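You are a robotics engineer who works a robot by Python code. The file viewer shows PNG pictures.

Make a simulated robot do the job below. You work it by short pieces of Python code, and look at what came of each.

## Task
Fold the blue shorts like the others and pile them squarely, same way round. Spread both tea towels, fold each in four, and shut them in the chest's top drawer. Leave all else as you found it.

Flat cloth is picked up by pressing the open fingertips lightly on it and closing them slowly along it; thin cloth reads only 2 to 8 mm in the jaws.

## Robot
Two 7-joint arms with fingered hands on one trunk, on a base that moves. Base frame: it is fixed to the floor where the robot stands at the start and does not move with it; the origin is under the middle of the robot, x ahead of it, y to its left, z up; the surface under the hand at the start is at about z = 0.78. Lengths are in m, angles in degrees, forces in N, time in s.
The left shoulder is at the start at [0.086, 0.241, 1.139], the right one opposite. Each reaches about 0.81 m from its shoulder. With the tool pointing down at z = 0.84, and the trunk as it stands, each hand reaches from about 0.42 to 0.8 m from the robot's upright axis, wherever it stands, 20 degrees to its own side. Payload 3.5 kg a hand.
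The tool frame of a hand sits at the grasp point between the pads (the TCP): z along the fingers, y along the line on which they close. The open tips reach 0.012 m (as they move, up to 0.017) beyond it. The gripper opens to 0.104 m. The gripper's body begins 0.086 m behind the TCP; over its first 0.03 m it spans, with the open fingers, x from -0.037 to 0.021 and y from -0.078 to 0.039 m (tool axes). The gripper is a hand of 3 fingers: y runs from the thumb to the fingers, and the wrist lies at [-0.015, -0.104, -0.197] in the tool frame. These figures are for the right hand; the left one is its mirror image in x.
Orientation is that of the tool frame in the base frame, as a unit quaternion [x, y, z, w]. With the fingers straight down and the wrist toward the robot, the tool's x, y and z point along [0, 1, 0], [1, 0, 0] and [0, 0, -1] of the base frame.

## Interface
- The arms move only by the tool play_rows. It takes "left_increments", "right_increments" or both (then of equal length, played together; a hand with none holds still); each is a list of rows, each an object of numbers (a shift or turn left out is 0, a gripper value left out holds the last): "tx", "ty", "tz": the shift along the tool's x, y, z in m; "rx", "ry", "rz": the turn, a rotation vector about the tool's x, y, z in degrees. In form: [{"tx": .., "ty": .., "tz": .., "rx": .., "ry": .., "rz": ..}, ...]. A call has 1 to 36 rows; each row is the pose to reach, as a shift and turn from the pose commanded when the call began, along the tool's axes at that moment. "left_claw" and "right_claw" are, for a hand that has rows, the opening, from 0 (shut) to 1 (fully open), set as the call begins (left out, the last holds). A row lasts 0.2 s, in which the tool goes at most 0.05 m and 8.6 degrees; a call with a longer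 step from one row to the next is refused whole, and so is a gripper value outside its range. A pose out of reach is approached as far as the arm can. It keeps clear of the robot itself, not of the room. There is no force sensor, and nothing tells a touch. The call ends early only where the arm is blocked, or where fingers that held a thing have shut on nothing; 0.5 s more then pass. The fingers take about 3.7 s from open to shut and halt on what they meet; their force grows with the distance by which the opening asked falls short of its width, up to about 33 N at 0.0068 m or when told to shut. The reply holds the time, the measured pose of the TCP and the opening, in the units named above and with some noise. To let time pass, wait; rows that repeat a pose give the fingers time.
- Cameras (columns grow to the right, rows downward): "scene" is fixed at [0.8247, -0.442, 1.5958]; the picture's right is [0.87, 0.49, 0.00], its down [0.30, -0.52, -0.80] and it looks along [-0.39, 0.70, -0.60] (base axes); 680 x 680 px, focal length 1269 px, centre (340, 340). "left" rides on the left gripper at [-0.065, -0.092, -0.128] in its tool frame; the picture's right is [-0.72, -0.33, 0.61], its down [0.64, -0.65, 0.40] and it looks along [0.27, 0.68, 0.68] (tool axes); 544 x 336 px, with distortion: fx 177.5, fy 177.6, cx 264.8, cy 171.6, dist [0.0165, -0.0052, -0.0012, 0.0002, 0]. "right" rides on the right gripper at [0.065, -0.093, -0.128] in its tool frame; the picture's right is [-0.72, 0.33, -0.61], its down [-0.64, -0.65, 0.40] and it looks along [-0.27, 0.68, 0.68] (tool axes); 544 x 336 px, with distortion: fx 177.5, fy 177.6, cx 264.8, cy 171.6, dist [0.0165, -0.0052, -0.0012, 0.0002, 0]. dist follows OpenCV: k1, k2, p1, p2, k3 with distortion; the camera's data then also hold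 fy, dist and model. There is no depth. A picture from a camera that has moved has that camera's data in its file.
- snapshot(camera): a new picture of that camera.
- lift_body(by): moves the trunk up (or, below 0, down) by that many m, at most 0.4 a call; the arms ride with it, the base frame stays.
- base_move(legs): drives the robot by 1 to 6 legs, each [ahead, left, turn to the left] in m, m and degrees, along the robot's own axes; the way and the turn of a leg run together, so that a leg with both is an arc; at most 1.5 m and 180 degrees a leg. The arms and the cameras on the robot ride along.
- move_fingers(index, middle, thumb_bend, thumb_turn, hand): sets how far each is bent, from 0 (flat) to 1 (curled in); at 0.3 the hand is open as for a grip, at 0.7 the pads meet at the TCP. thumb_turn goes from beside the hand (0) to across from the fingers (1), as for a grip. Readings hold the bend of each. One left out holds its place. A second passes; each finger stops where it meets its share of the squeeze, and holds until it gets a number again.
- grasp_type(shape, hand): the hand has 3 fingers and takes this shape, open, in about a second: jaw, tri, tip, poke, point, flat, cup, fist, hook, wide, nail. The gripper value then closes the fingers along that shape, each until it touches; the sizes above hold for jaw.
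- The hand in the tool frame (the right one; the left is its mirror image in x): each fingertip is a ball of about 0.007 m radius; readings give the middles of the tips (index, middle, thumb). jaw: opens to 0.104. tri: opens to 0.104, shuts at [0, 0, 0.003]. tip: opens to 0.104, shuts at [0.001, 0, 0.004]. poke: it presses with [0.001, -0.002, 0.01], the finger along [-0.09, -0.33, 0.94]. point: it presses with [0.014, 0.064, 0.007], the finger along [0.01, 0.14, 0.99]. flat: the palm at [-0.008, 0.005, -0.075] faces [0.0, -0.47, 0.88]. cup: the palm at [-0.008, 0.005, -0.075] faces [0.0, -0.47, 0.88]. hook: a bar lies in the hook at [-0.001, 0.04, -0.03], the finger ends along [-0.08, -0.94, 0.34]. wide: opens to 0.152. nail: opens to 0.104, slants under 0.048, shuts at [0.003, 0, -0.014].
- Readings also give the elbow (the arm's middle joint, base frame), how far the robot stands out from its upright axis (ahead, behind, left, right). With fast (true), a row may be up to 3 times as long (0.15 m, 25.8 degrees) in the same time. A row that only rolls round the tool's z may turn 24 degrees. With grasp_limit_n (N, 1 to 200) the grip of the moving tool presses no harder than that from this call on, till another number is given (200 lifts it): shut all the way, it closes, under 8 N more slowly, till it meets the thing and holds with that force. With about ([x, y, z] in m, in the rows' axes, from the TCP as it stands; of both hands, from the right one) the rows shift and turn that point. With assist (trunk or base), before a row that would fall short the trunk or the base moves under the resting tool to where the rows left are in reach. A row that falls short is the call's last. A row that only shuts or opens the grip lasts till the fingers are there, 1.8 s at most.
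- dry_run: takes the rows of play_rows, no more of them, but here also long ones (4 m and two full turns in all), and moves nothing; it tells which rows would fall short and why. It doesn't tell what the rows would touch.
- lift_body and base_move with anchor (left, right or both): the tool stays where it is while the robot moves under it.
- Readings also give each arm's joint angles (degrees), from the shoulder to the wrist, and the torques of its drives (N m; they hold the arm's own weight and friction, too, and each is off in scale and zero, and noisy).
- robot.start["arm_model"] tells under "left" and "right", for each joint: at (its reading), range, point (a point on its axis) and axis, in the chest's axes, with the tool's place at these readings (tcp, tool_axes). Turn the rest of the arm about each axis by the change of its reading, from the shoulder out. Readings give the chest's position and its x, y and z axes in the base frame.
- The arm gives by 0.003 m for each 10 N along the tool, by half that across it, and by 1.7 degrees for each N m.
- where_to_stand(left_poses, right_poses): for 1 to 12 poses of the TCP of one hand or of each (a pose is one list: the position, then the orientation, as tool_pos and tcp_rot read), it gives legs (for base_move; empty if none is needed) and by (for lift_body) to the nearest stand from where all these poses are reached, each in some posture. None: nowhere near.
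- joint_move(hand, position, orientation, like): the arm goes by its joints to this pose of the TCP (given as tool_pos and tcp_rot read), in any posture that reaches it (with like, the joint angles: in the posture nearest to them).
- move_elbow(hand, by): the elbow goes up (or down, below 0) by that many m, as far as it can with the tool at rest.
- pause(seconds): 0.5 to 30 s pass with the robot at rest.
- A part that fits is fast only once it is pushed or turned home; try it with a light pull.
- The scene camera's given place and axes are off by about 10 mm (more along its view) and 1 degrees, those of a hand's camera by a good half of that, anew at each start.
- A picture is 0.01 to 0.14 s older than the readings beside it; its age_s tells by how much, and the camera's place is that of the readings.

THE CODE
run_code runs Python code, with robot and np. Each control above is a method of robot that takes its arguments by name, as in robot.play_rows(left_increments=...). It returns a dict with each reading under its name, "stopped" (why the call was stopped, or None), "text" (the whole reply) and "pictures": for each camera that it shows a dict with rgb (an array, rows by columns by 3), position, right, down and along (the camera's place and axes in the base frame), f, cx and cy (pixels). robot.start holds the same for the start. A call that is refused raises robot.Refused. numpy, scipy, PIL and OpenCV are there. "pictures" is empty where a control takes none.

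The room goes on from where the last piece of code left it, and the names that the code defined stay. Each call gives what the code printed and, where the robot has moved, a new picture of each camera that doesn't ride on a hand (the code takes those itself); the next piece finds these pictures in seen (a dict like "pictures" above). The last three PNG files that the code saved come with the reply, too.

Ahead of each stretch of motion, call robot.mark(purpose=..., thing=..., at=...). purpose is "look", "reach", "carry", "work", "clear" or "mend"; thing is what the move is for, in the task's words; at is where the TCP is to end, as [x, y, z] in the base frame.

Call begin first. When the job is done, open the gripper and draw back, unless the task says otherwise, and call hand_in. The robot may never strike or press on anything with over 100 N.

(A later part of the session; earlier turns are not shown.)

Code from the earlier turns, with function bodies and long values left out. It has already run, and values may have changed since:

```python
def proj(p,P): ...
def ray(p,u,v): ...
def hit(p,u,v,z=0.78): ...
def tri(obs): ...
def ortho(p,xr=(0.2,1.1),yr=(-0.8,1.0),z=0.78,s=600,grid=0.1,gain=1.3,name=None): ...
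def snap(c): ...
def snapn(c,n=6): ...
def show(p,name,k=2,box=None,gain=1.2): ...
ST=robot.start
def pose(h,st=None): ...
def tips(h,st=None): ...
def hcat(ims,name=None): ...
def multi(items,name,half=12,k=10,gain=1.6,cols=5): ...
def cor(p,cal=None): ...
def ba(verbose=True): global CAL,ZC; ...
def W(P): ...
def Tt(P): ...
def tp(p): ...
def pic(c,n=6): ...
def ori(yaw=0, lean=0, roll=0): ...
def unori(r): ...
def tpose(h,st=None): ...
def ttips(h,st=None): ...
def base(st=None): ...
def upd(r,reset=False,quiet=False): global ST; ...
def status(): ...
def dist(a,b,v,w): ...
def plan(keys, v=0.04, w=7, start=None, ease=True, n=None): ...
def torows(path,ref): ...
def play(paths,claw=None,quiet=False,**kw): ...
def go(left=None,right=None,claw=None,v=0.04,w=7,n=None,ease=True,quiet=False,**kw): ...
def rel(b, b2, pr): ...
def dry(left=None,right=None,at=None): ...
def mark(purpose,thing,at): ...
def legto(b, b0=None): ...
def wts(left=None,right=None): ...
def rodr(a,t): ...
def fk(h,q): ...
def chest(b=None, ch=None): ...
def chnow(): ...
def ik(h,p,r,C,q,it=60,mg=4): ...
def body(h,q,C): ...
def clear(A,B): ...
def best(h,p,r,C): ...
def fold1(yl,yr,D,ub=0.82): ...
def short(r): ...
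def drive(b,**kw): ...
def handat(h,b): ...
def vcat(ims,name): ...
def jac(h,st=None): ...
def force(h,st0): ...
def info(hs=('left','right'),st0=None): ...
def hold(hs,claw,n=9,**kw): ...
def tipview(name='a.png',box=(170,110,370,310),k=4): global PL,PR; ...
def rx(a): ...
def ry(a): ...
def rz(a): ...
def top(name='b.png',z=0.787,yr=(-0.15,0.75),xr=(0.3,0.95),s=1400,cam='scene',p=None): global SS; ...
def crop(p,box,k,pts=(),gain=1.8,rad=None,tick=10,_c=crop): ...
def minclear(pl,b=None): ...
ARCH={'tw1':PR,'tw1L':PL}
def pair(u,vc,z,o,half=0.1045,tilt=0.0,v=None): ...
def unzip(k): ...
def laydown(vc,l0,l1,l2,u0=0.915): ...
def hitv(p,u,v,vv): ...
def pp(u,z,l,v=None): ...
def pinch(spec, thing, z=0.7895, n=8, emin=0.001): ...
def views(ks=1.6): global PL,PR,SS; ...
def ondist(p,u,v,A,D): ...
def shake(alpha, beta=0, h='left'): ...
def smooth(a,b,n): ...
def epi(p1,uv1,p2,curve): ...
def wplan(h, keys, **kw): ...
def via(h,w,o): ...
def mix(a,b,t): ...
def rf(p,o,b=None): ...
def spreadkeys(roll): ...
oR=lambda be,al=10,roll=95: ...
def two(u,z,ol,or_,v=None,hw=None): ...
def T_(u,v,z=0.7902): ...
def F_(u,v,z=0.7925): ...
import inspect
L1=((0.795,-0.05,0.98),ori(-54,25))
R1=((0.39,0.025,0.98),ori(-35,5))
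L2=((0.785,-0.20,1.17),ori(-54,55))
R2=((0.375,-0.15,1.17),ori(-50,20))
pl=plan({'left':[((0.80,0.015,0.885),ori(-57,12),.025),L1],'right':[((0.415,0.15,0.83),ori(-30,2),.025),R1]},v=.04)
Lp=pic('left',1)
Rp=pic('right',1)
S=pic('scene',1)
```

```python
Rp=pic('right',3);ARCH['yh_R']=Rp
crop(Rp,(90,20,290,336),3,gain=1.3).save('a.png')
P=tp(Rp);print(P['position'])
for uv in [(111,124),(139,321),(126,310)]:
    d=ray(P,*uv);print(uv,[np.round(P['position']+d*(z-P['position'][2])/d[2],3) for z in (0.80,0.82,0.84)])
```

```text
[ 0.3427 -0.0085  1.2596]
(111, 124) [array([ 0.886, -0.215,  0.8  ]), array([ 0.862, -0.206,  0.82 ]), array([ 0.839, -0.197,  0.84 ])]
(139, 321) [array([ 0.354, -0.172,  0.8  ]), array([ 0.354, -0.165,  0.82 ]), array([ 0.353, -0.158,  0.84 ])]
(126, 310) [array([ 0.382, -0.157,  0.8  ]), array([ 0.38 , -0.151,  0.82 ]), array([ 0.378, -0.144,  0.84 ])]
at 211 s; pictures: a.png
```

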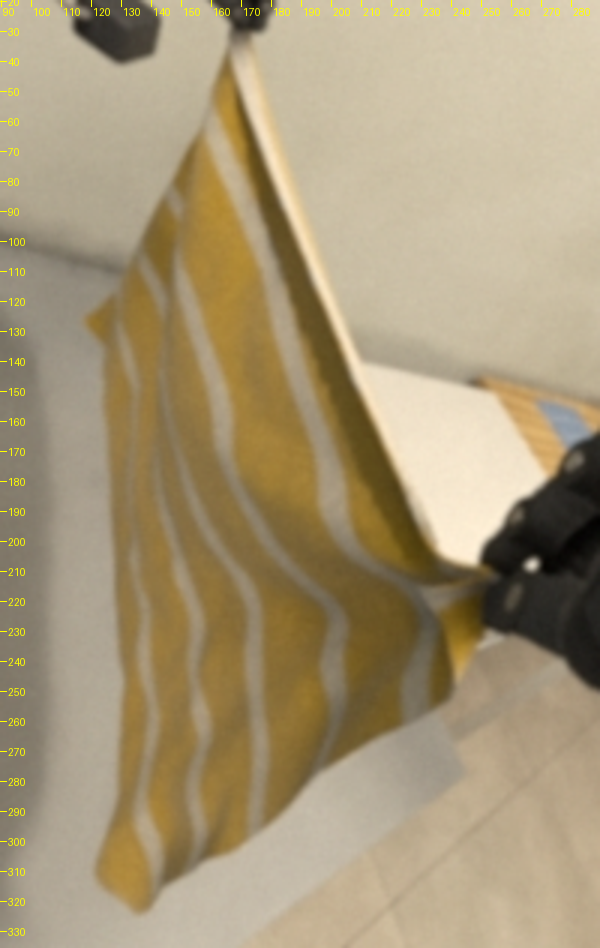

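```python
for Lf,Rf in [(((0.81,0.16,0.80),ori(-38,10)),((0.40,0.175,0.80),ori(-25,1))),
              (((0.81,0.16,0.80),ori(-38,3)),((0.40,0.175,0.80),ori(-32,1))),
              (((0.81,0.16,0.80),ori(-30,12)),((0.40,0.175,0.80),ori(-15,1)))]:
    Lk=[((0.80,-0.01,0.97),ori(-48,30)),Lf];Rk=[((0.39,0.02,0.97),ori(-40,8)),Rf]
    pl=plan({'left':Lk,'right':Rk},v=.045)
    print(short(dry(pl['left'],pl['right'])),len(pl['left']),minclear(pl))
```

```text
OK 13 0.151
OK 13 0.141
OK 13 0.163
at 211 s; pictures: scene
```

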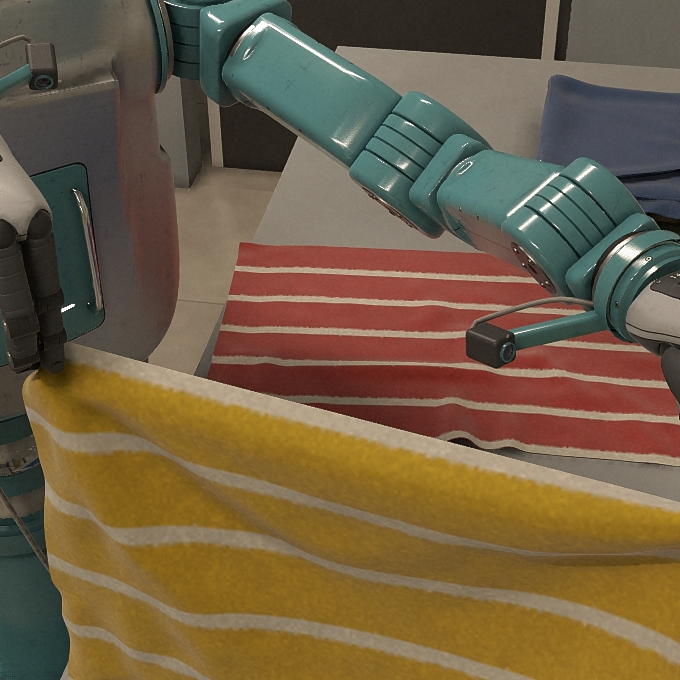

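```python
Lk=[((0.79,-0.13,1.112),ori(-52,47)),((0.80,0.015,0.96),ori(-46,28)),((0.81,0.16,0.803),ori(-36,8))]
Rk=[((0.38,-0.085,1.112),ori(-47,17)),((0.39,0.045,0.96),ori(-37,8)),((0.398,0.175,0.803),ori(-20,1))]
pl=plan({'left':Lk,'right':Rk},v=.043)
print(short(dry(pl['left'],pl['right'])),len(pl['left']))
mark('carry','yellow tea towel',Rk[-1][0]);play(pl)
S=pic('scene',2);Lp=pic('left',2);Rp=pic('right',2)
top('a.png',p=S,yr=(-0.25,0.75),xr=(0.25,0.95),s=1000)
show(Lp,'b.png',2);show(Rp,'c.png',2)
```

```text
OK 14
left [0.8104 0.1607 0.8026] [-35.7   8.   -0. ] err mm [ 0.4  0.7 -0.4] w 0.0 tipz [0.8004 0.7978 0.7985] elb [0.58 0.49 1.02]
right [0.3983 0.1757 0.8027] [-20.2   0.8   0. ] err mm [ 0.3  0.7 -0.3] w 0.0 tipz [0.7993 0.8025 0.8004] elb [ 0.13 -0.03  0.98]
t 214.6 base [  0.066    0.3391 -53.1   ] chest [0.108  0.284  1.1417]
at 215 s; pictures: scene, a.png, b.png, c.png
```

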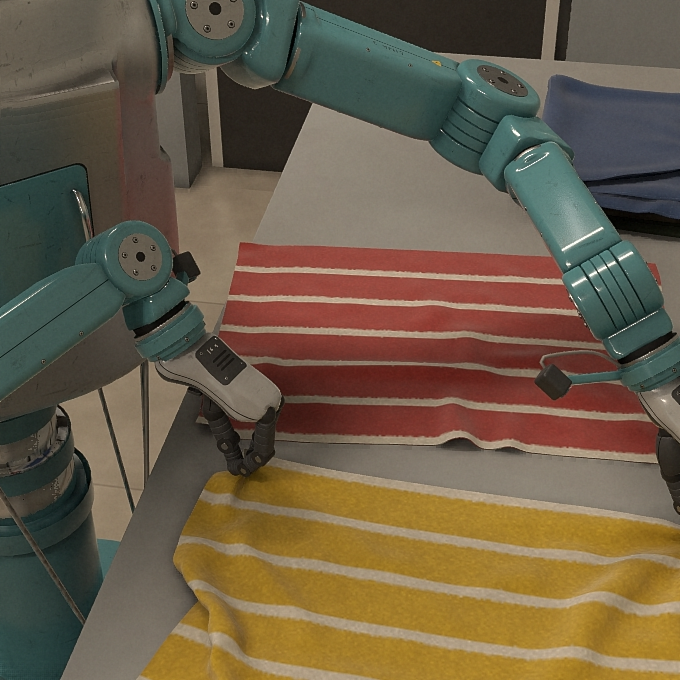

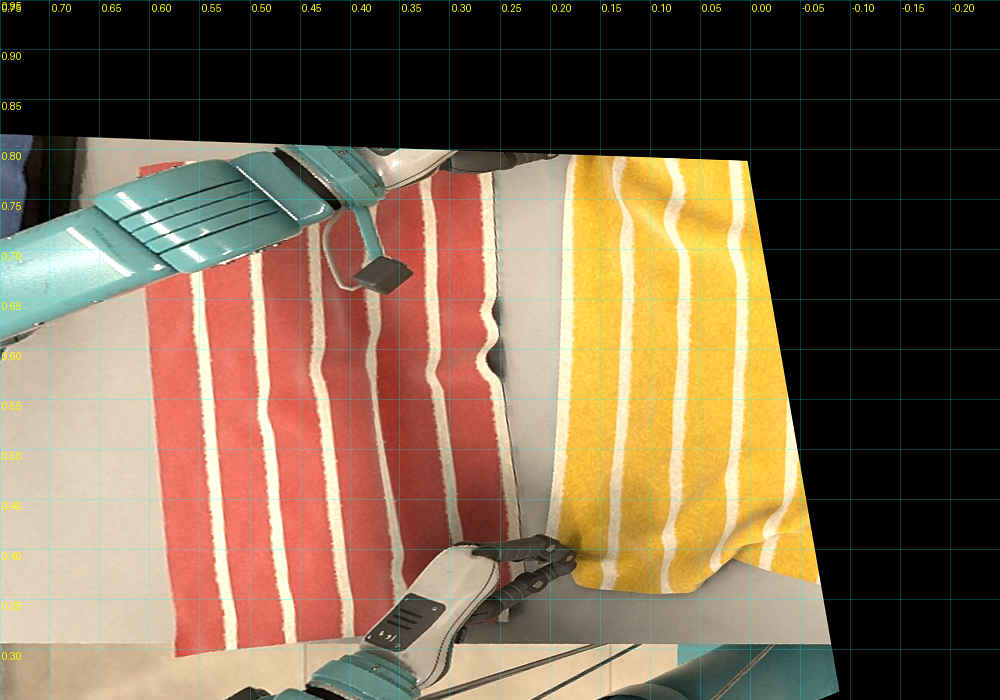

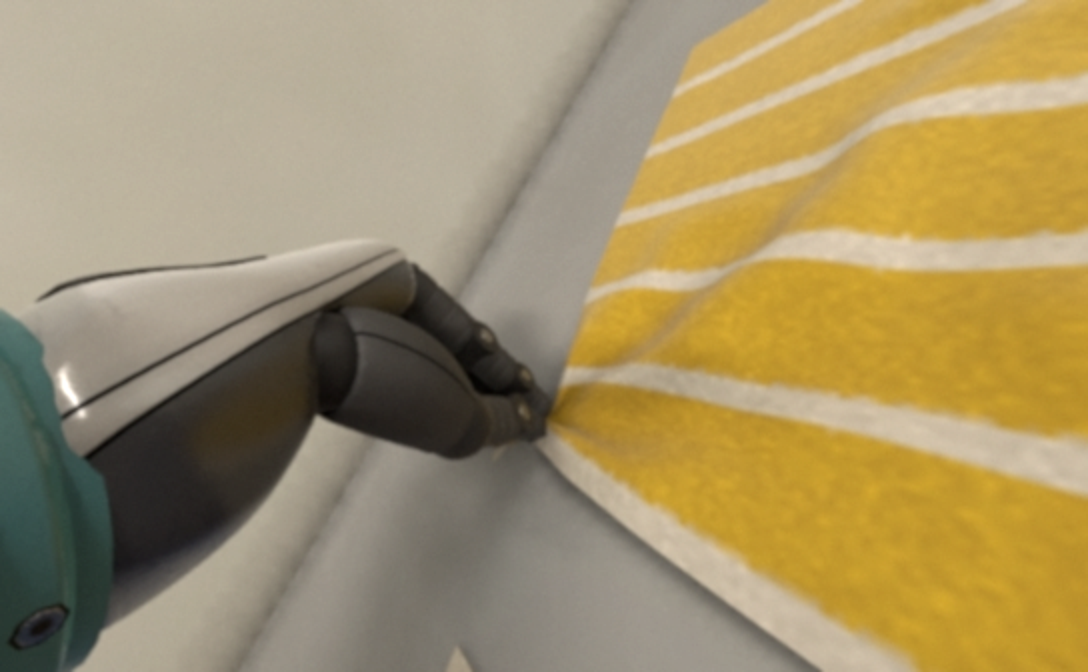

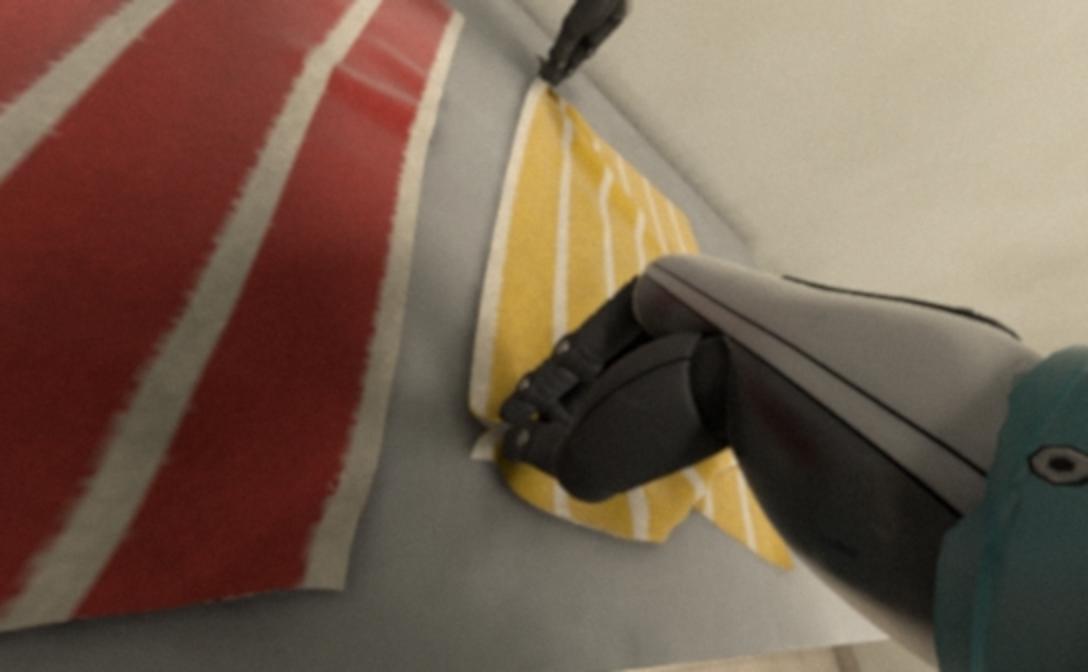

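```python
mark('carry','yellow tea towel',(0.39,0.188,0.793))
go([((0.812,0.168,0.798),ori(-35,8),.008)],[((0.39,0.188,0.793),ori(-15,1),.008)],quiet=True);info()
d=np.array([np.cos(np.radians(-15)),np.sin(np.radians(-15)),0])
mark('clear','yellow tea towel',np.array([0.39,0.188,0.793])-d*0.02)
n=7
pr=[(np.array([0.39,0.188,0.793])-d*0.02*(i+1)/n,ori(-15,1)) for i in range(n)]
plf=[(np.array([0.812,0.168,0.798+0.004*(i+1)/n]),ori(-35,8)) for i in range(n)]
print(short(dry(plf,pr)))
play({'left':plf,'right':pr},claw={'left':.4,'right':.4});info()
S=pic('scene',2);Lp=pic('left',2);Rp=pic('right',2)
top('a.png',p=S,yr=(-0.25,0.75),xr=(0.25,0.95),s=1000)
show(Lp,'b.png',2);show(Rp,'c.png',2)
```

```text
left cmdz 0.7980 err [-0.7  0.1  0.8] w 0.0 tips [[-4.0, 1.7], [2.6, 5.2], [-7.9, 3.0]] low [0.7896 0.787  0.7877] F 
  right cmdz 0.7930 err [0.6 0.2 0.8] w 0.0 tips [[0.6, 3.4], [-8.0, 0.1], [-11.8, 2.1]] low [0.7834 0.7865 0.7845] F 
r row 4, 5, 6, 7 (row 4: the arm would meet the robot's body; short by 0.003 m and 0.0 degrees; the last pose is in reach with the 
clock: 217.4
left_tool_pos: [0.7151, 0.4199, 0.8005]
left_tcp_rot: [0.799, 0.598, 0.042, 0.057]
left_grip_width: 0.041
left_shape: jaw
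left_bend: [0.54, 0.54, 0.54, 1.0]
left_fingertips: [[-0.0056, 0.0278, 0.0051], [0.0117, 0.0281, 0.0036], [0.0001, -0.03, 0.0036]]
left_joint angles: [38.1, 63.8, -34.8, 88.0, 37.7, -48.1, 43.6]
left_joint torques: [9.36, 9.6, 6.01, 2.17, -0.3, 0.52, 0.01]
left_elbow: [0.387, 0.657, 1.017]
right_tool_pos: [0.3008, 0.3026, 0.7932]
right_tcp_rot: [0.686, 0.728, 0.006, 0.005]
right_grip_width: 0.0478
right_shape: jaw
right_bend: [0.52, 0.49, 0.53, 1.0]
right_fingertips: [[0.006, 0.0298, 0.0043], [-0.0114, 0.0339, 0.0028], [0.0004, -0.0292, 0.0036]]
right_joint a
left [0.812  0.1685 0.8005] [-35.1   8.1  -0.1] err mm [0. 0. 0.] w 0.041 tipz [0.7994 0.8009 0.7927] elb [0.58 0.5  1.02]
right [0.3819 0.1902 0.7932] [-15.3   0.9   0.1] err mm [0. 0. 0.] w 0.0478 tipz [0.7894 0.7909 0.7891] elb [ 0.12 -0.03  0.96]
t 217.4 base [  0.066    0.3391 -53.1   ] chest [0.1081 0.284  1.1414]
  left cmdz 0.8005 err [0. 0. 0.] w 0.041 tips [[27.8, 5.1], [28.1, 3.6], [-30.0, 3.6]] low [0.7924 0.7939 0.7857] F 
  right cmdz 0.7932 err [0. 0. 0.] w 0.0478 tips [[29.8, 4.3], [33.9, 2.8], [-29.2, 3.6]] low [0.7824 0.7839 0.7821] F
at 218 s; pictures: scene, a.png, b.png, c.png
```

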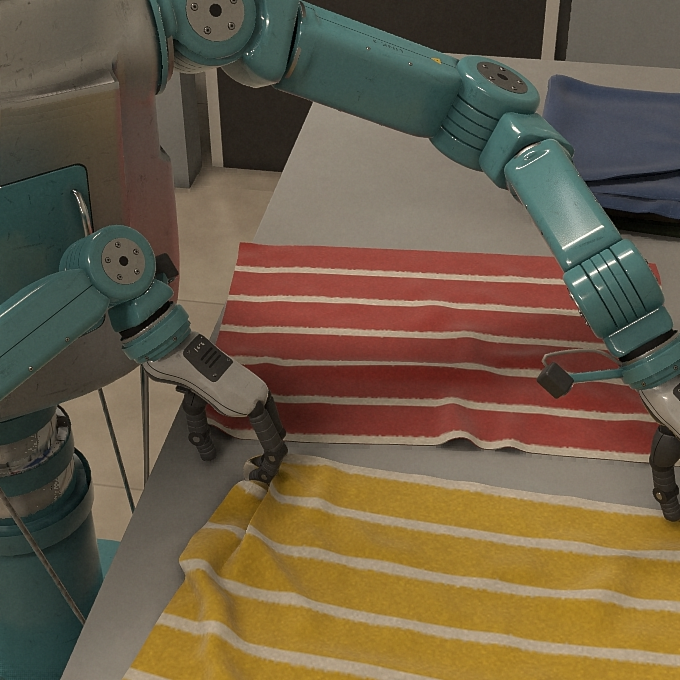

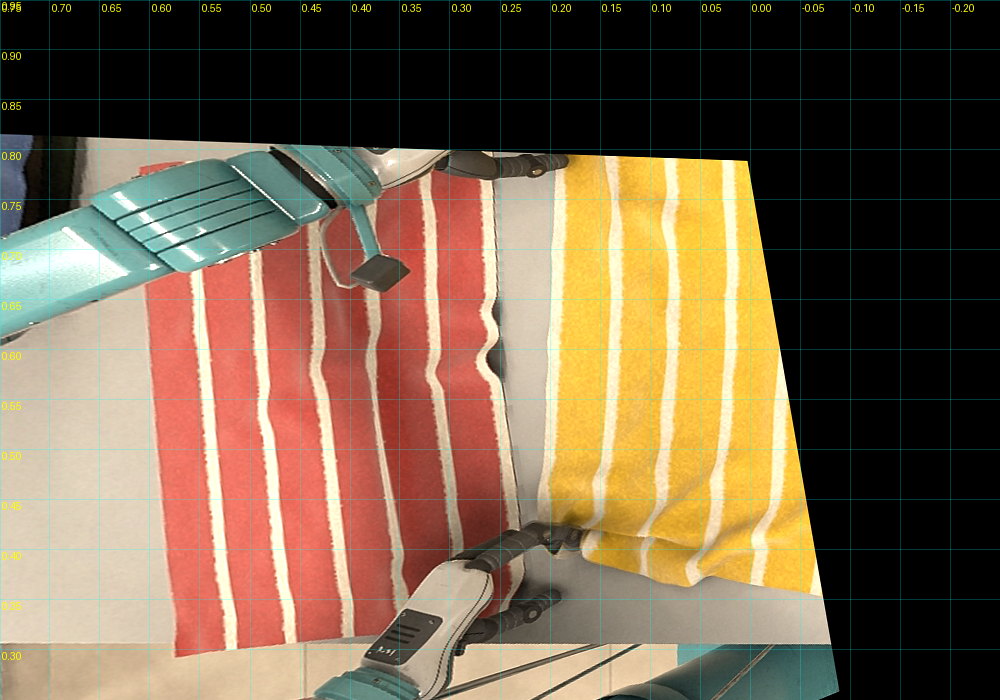

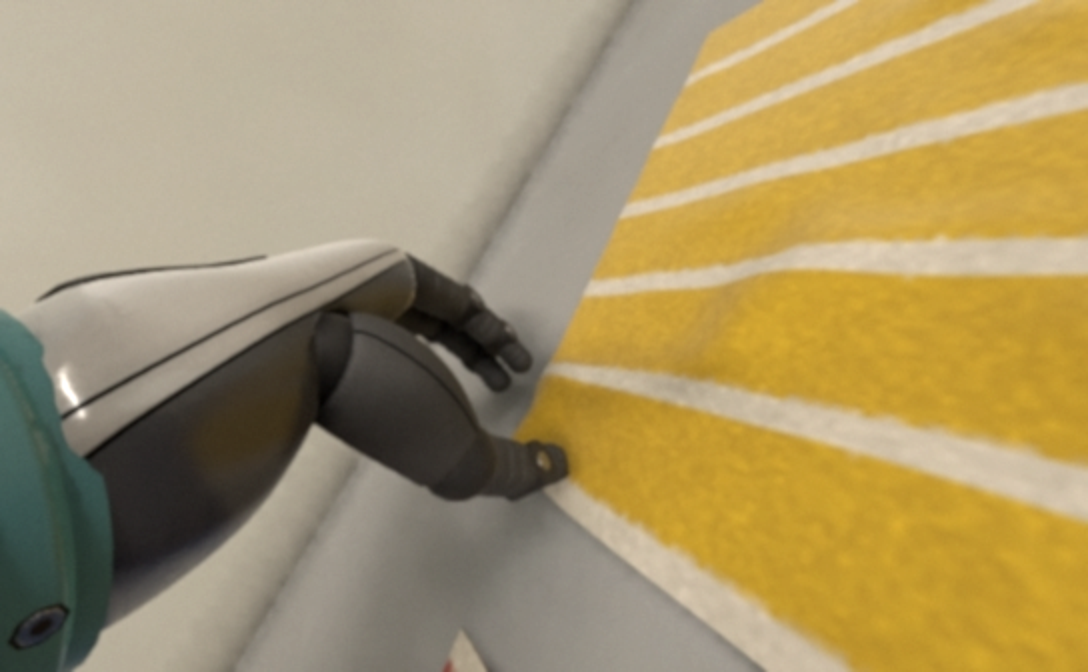

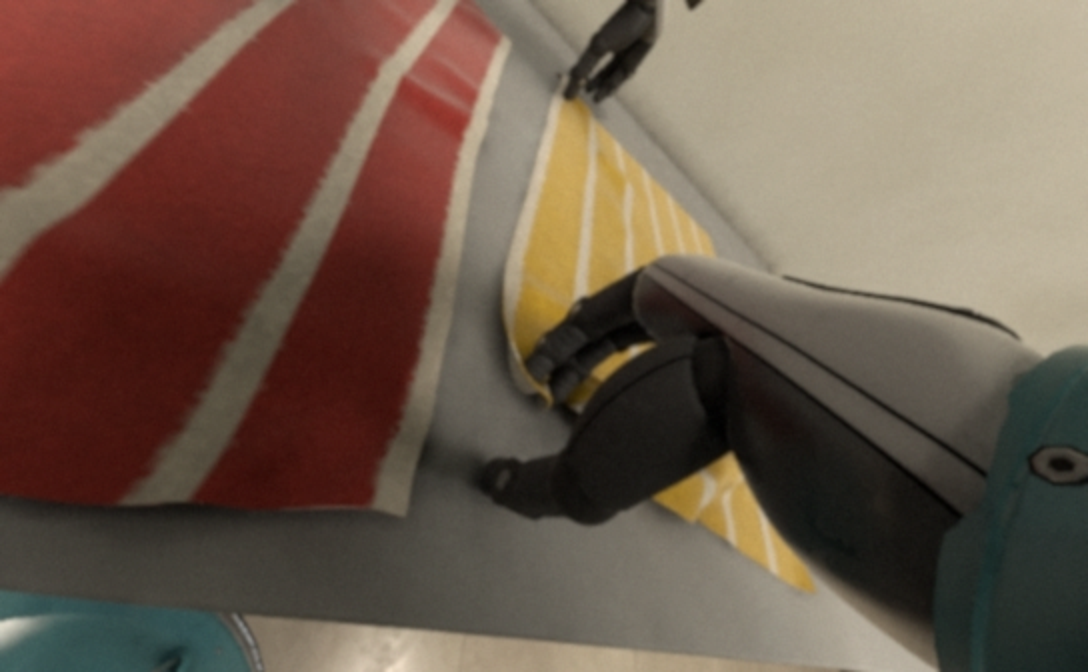

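```python
S=pic('scene',6);Rp=pic('right',6)
crop(S,(150,400,350,640),4,gain=1.7).save('a.png')
crop(Rp,(220,130,420,310),5,gain=1.8).save('b.png')
print(ttips('right'))
```

```text
[[0.4123 0.1881 0.7894]
 [0.4117 0.1702 0.7909]
 [0.3539 0.1983 0.7891]]
at 218 s; pictures: a.png, b.png
```

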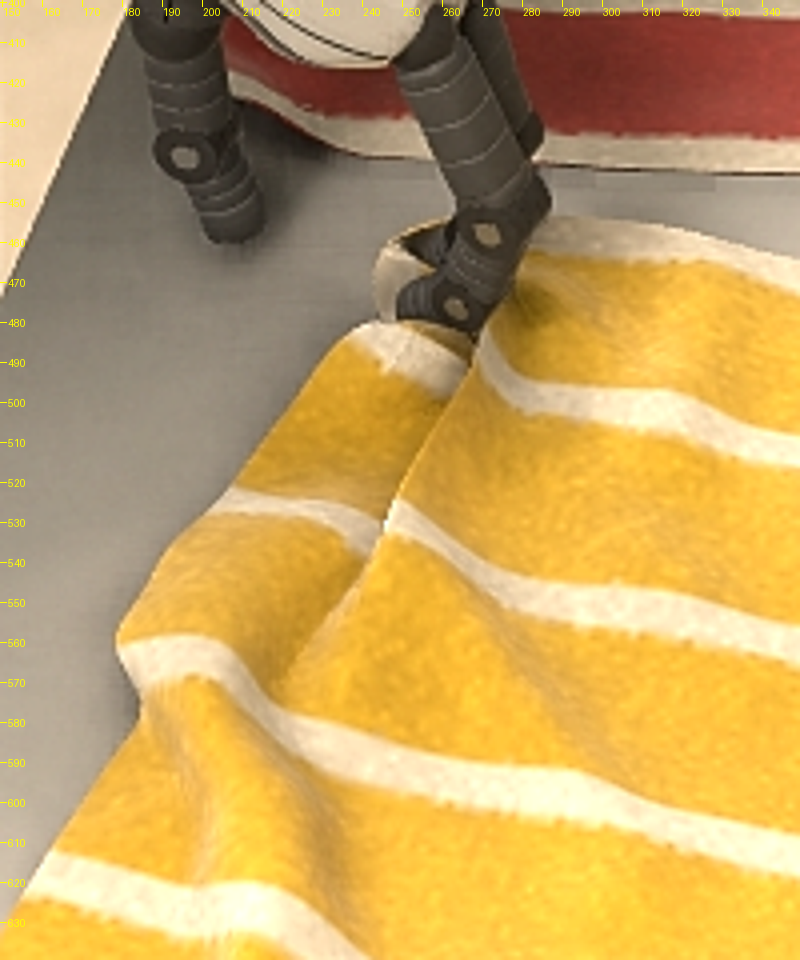

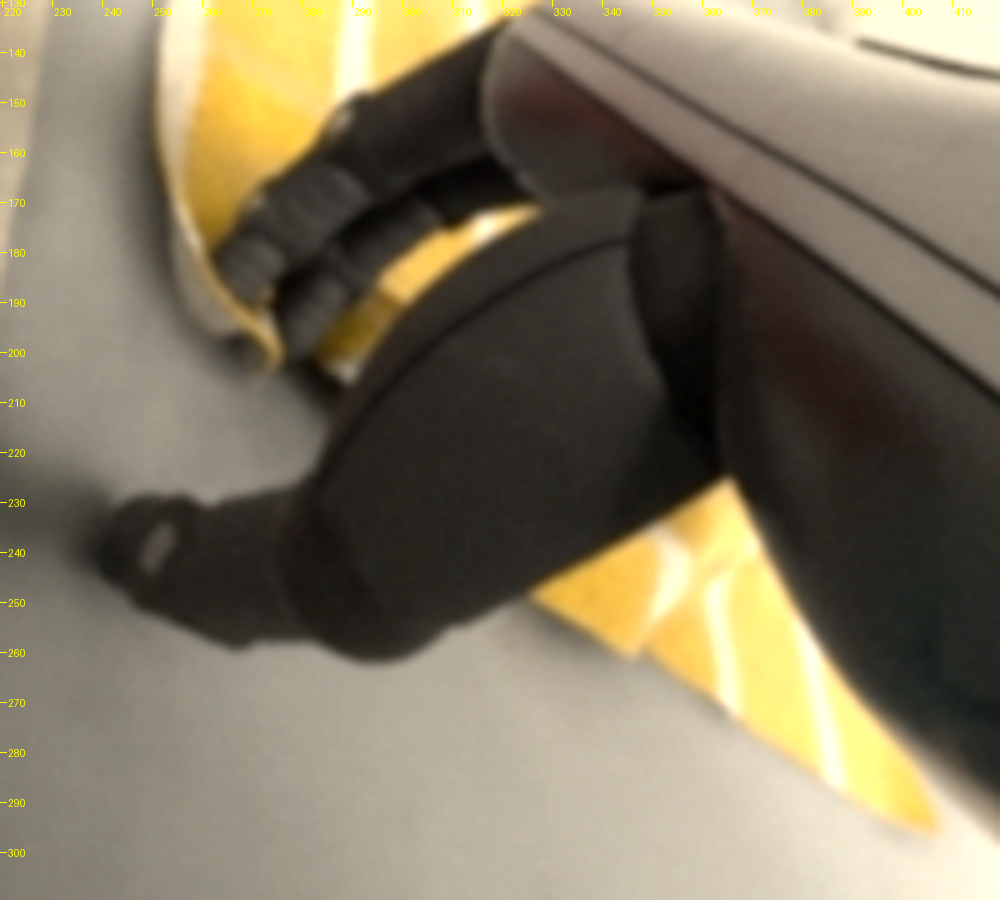

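```python
fgv=np.array(ST['right_fingertips'])[:2].mean(0)
def FT(p,o,v=None): return (np.array(p,float)-o.apply(fgv),o)+((v,) if v else ())
Rk=[FT((0.408,0.180,0.7878),ori(-15,-3),.006),FT((0.388,0.185,0.7875),ori(-13,-10),.01),FT((0.368,0.19,0.7875),ori(-12,-17),.01)]
Lk=[((0.812,0.168,0.815),ori(-35,8)),((0.80,0.165,0.86),ori(-35,8)),((0.77,0.16,0.93),ori(-35,5))]
pl=plan({'left':Lk,'right':Rk},w=4)
t=short(dry(pl['left'],pl['right']));print(t,len(pl['left']))
if t=='OK':
    mark('mend','yellow tea towel',Rk[-1][0]);play(pl);info(['right'])
    S=pic('scene',4);Rp=pic('right',4);Lp=pic('left',4)
    crop(S,(120,400,350,660),3.5,gain=1.7).save('a.png')
    crop(Rp,(200,130,440,320),4,gain=1.8).save('b.png');show(Lp,'c.png',2)
```

```text
OK 17
left [0.7703 0.1591 0.9305] [-35.    5.2   0. ] err mm [ 0.3 -0.9  0.5] w 0.041 tipz [0.9279 0.9294 0.9242] elb [0.59 0.5  1.06]
right [0.3405 0.1989 0.8007] [-11.7 -16.6   0. ] err mm [0.7 0.2 0.5] w 0.0415 tipz [0.7889 0.7889 0.8056] elb [ 0.13 -0.03  0.97]
t 221.9 base [  0.066    0.3391 -53.1   ] chest [0.1079 0.2842 1.142 ]
  right cmdz 0.8002 err [0.7 0.2 0.5] w 0.0415 tips [[26.7, 4.3], [28.6, 3.8], [-29.2, 3.6]] low [0.7819 0.7819 0.7986] F 
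Traceback (most recent call last):
  File "code99", line 10, in <module>
    crop(S,(120,400,350,660),3.5,gain=1.7).save('a.png')
    ~~~~^^^^^^^^^^^^^^^^^^^^^^^^^^^^^^^^^^
  File "code32", line 2, in crop
    def crop(p,box,k,pts=(),gain=1.8,rad=None,tick=10,_c=crop): return _c(p,box,k,pts,float(gain),rad,tick)
                                                                       ~~^^^^^^^^^^^^^^^^^^^^^^^^^^^^^^^^^^
  File "code4", line 12, in crop
    im=im.resize((im.width*k,im.height*k),Image.BICUBIC);d=ImageDraw.Draw(im,'RGBA')
TypeError: 'float' object cannot be interpreted as an integer
at 222 s; pictures: scene
```

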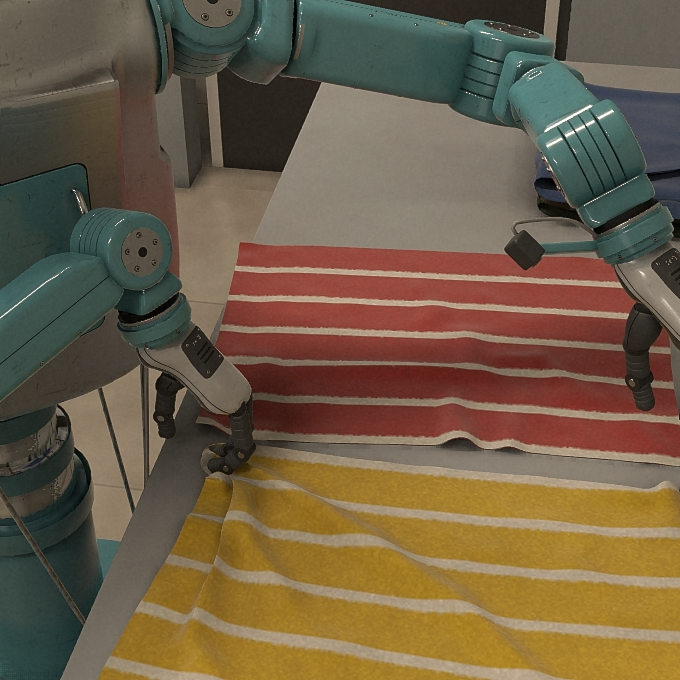

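```python
crop(S,(120,400,350,660),4,gain=1.7).save('a.png')
crop(Rp,(200,130,440,320),4,gain=1.8).save('b.png');top('c.png',p=S,yr=(-0.25,0.75),xr=(0.25,0.95),s=1000)
```

```text
at 222 s; pictures: a.png, b.png, c.png
```

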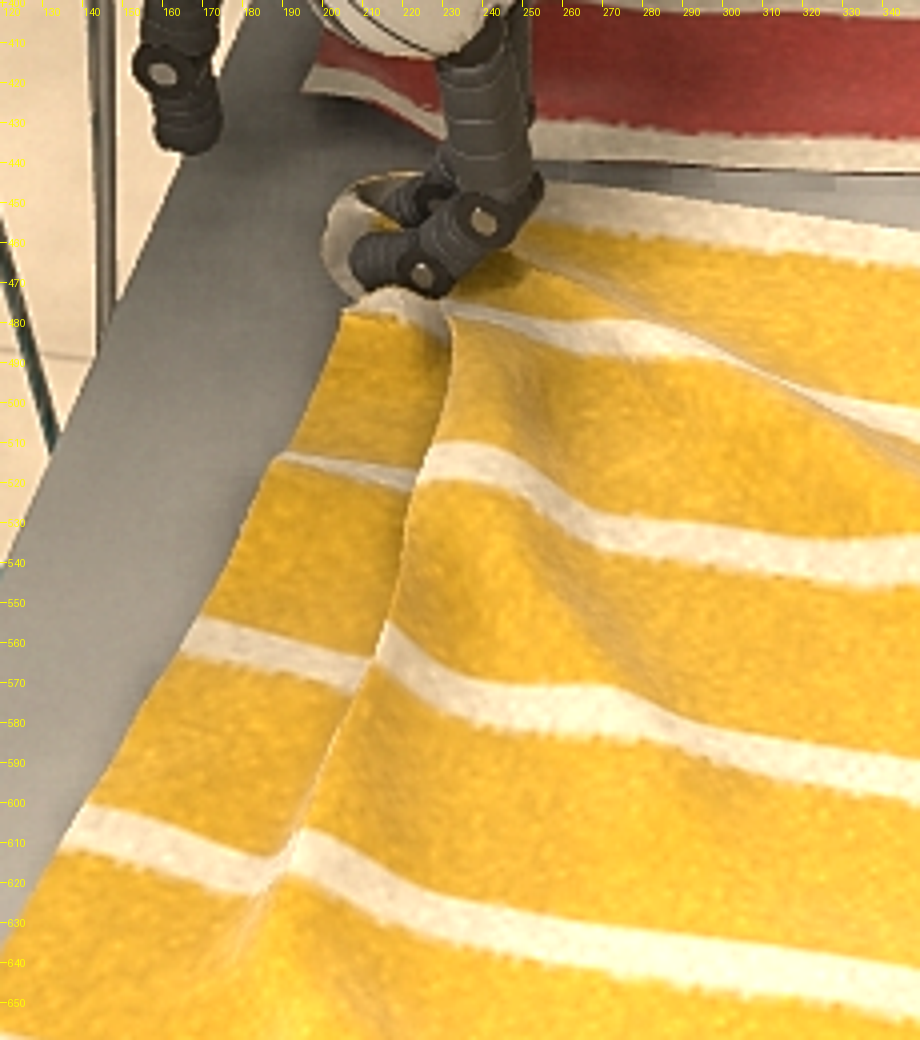

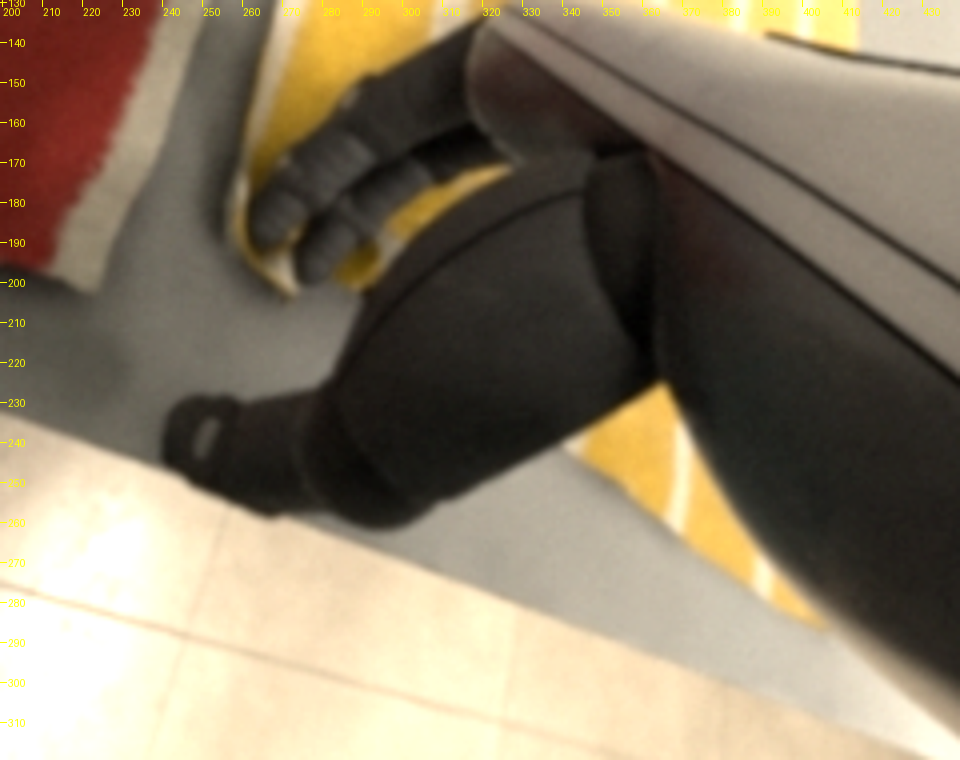

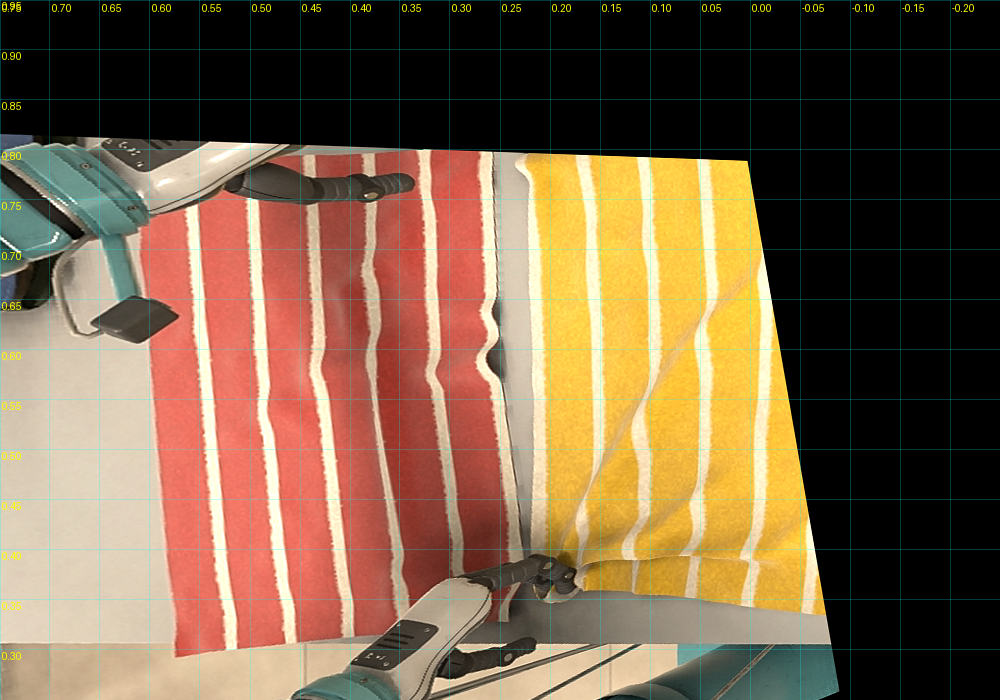

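```python
Rk=[((0.345,0.198,0.825),ori(-13,-16),.015),((0.40,0.15,0.93),ori(-30,-5))]
t=short(dry(None,Rk));print(t)
mark('clear','yellow tea towel',Rk[-1][0]);go(None,Rk)
S=pic('scene',4);Rp=pic('right',4);Lp=pic('left',4)
crop(S,(120,400,350,660),4,gain=1.7).save('a.png')
show(Rp,'b.png',2);top('c.png',p=S,yr=(-0.25,0.75),xr=(0.25,0.95),s=1000)
```

```text
OK
left [0.7704 0.159  0.9301] [-35.    5.2   0. ] err mm [ 0.4 -1.   0.1] w 0.041 tipz [0.9275 0.929  0.9238] elb [0.59 0.5  1.06]
right [0.4    0.1506 0.9306] [-29.7  -5.   -0.1] err mm [0.  0.6 0.6] w 0.042 tipz [0.9247 0.9244 0.9295] elb [ 0.17 -0.06  1.12]
t 223.7 base [  0.066    0.3391 -53.1   ] chest [0.1081 0.284  1.1418]
at 225 s; pictures: scene, a.png, b.png, c.png
```

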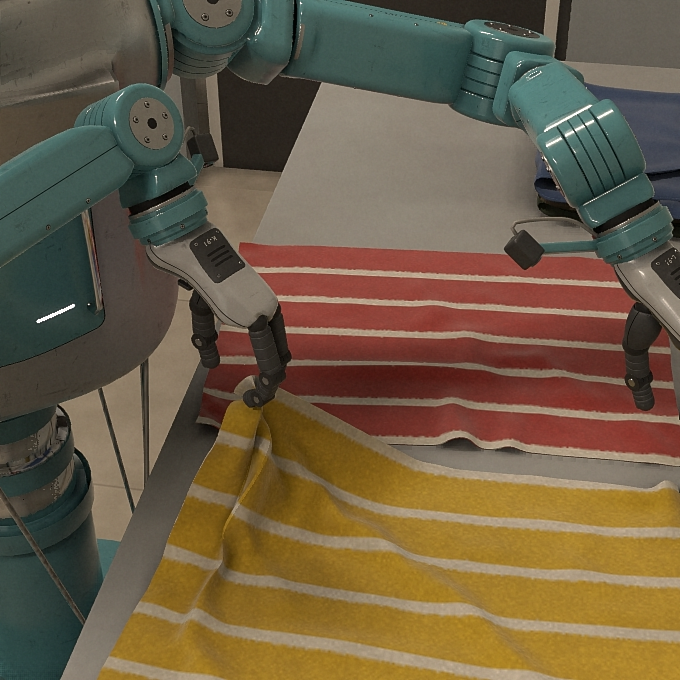

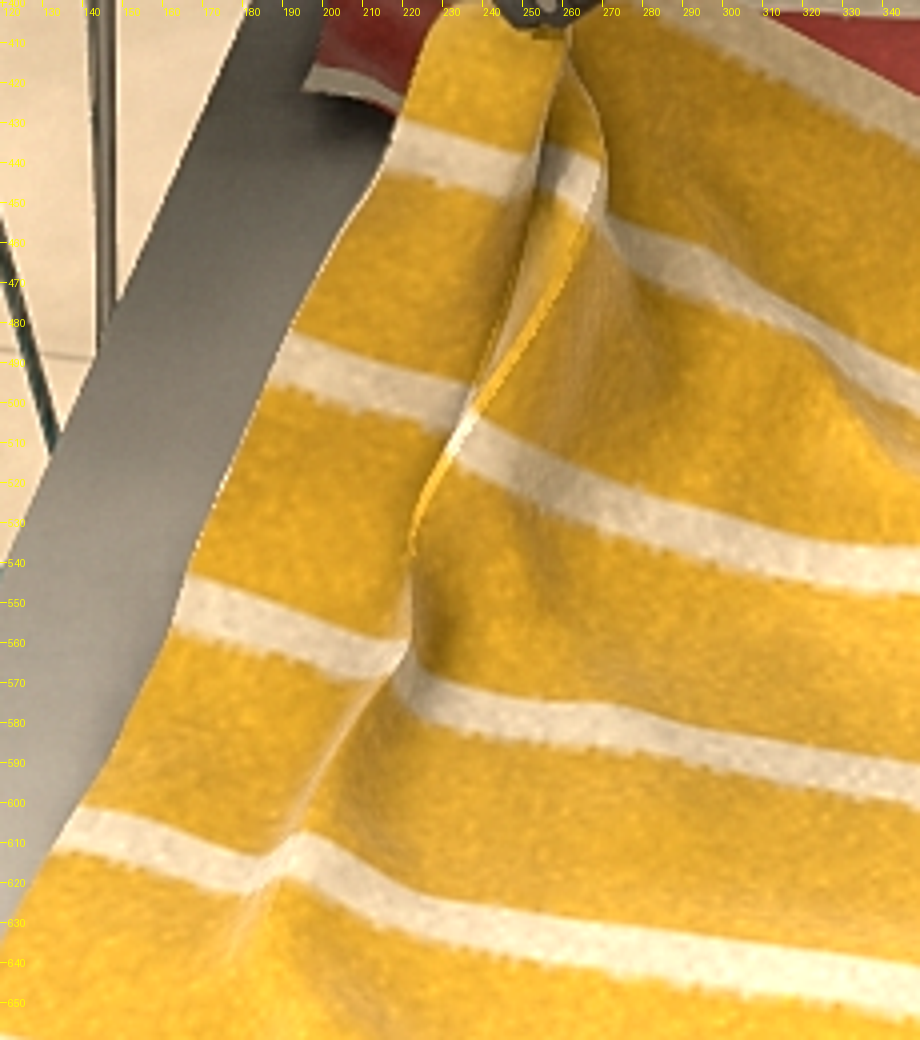

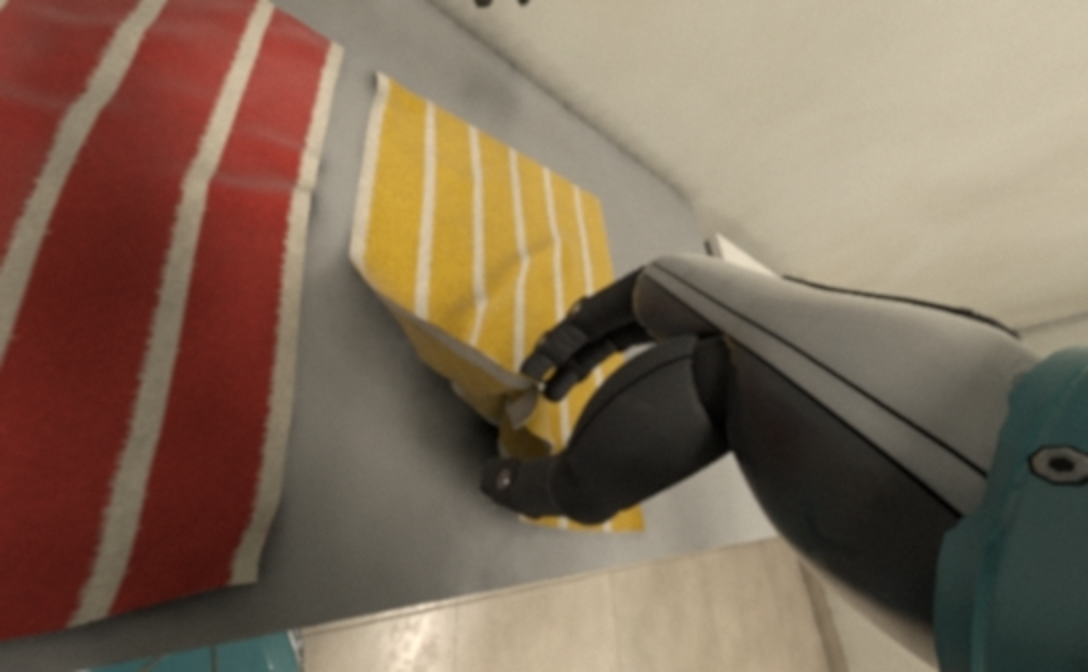

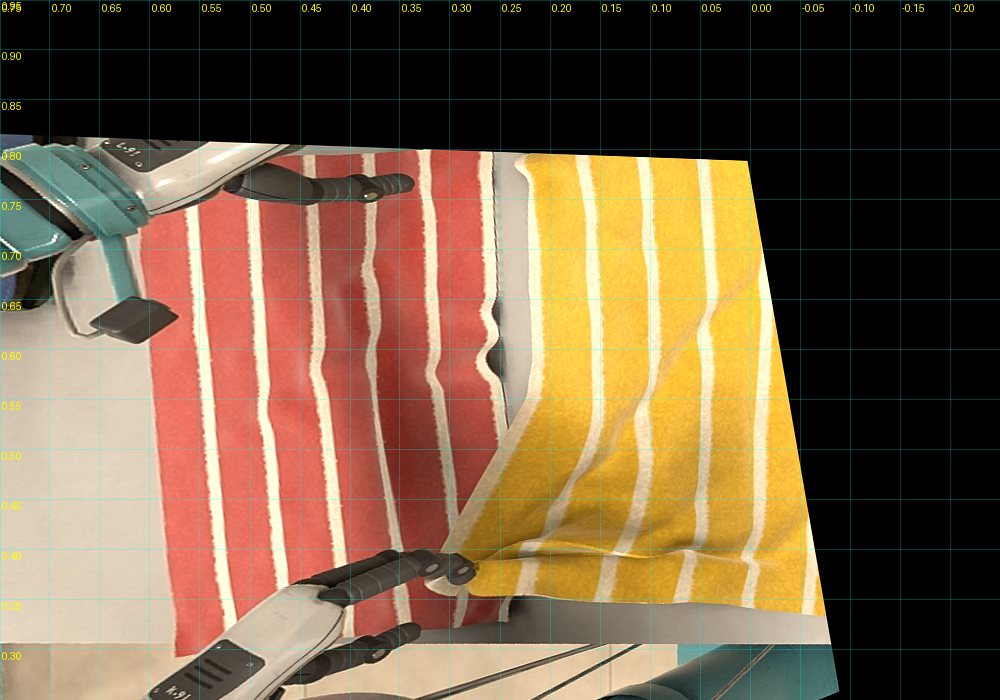

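```python
S=pic('scene',8);Rp=pic('right',8);Lp=pic('left',8)
crop(S,(200,330,320,450),8,gain=1.9).save('a.png')
crop(Rp,(220,150,320,250),9,gain=2.4).save('b.png');show(Lp,'c.png',2)
print(ST['right_fingertips'],ST['right_bend'])
```

```text
[[0.0063, 0.0275, 0.0035], [-0.0115, 0.0286, 0.0038], [0.0004, -0.0292, 0.0036]] [0.54, 0.54, 0.54, 1.0]
at 225 s; pictures: a.png, b.png, c.png
```

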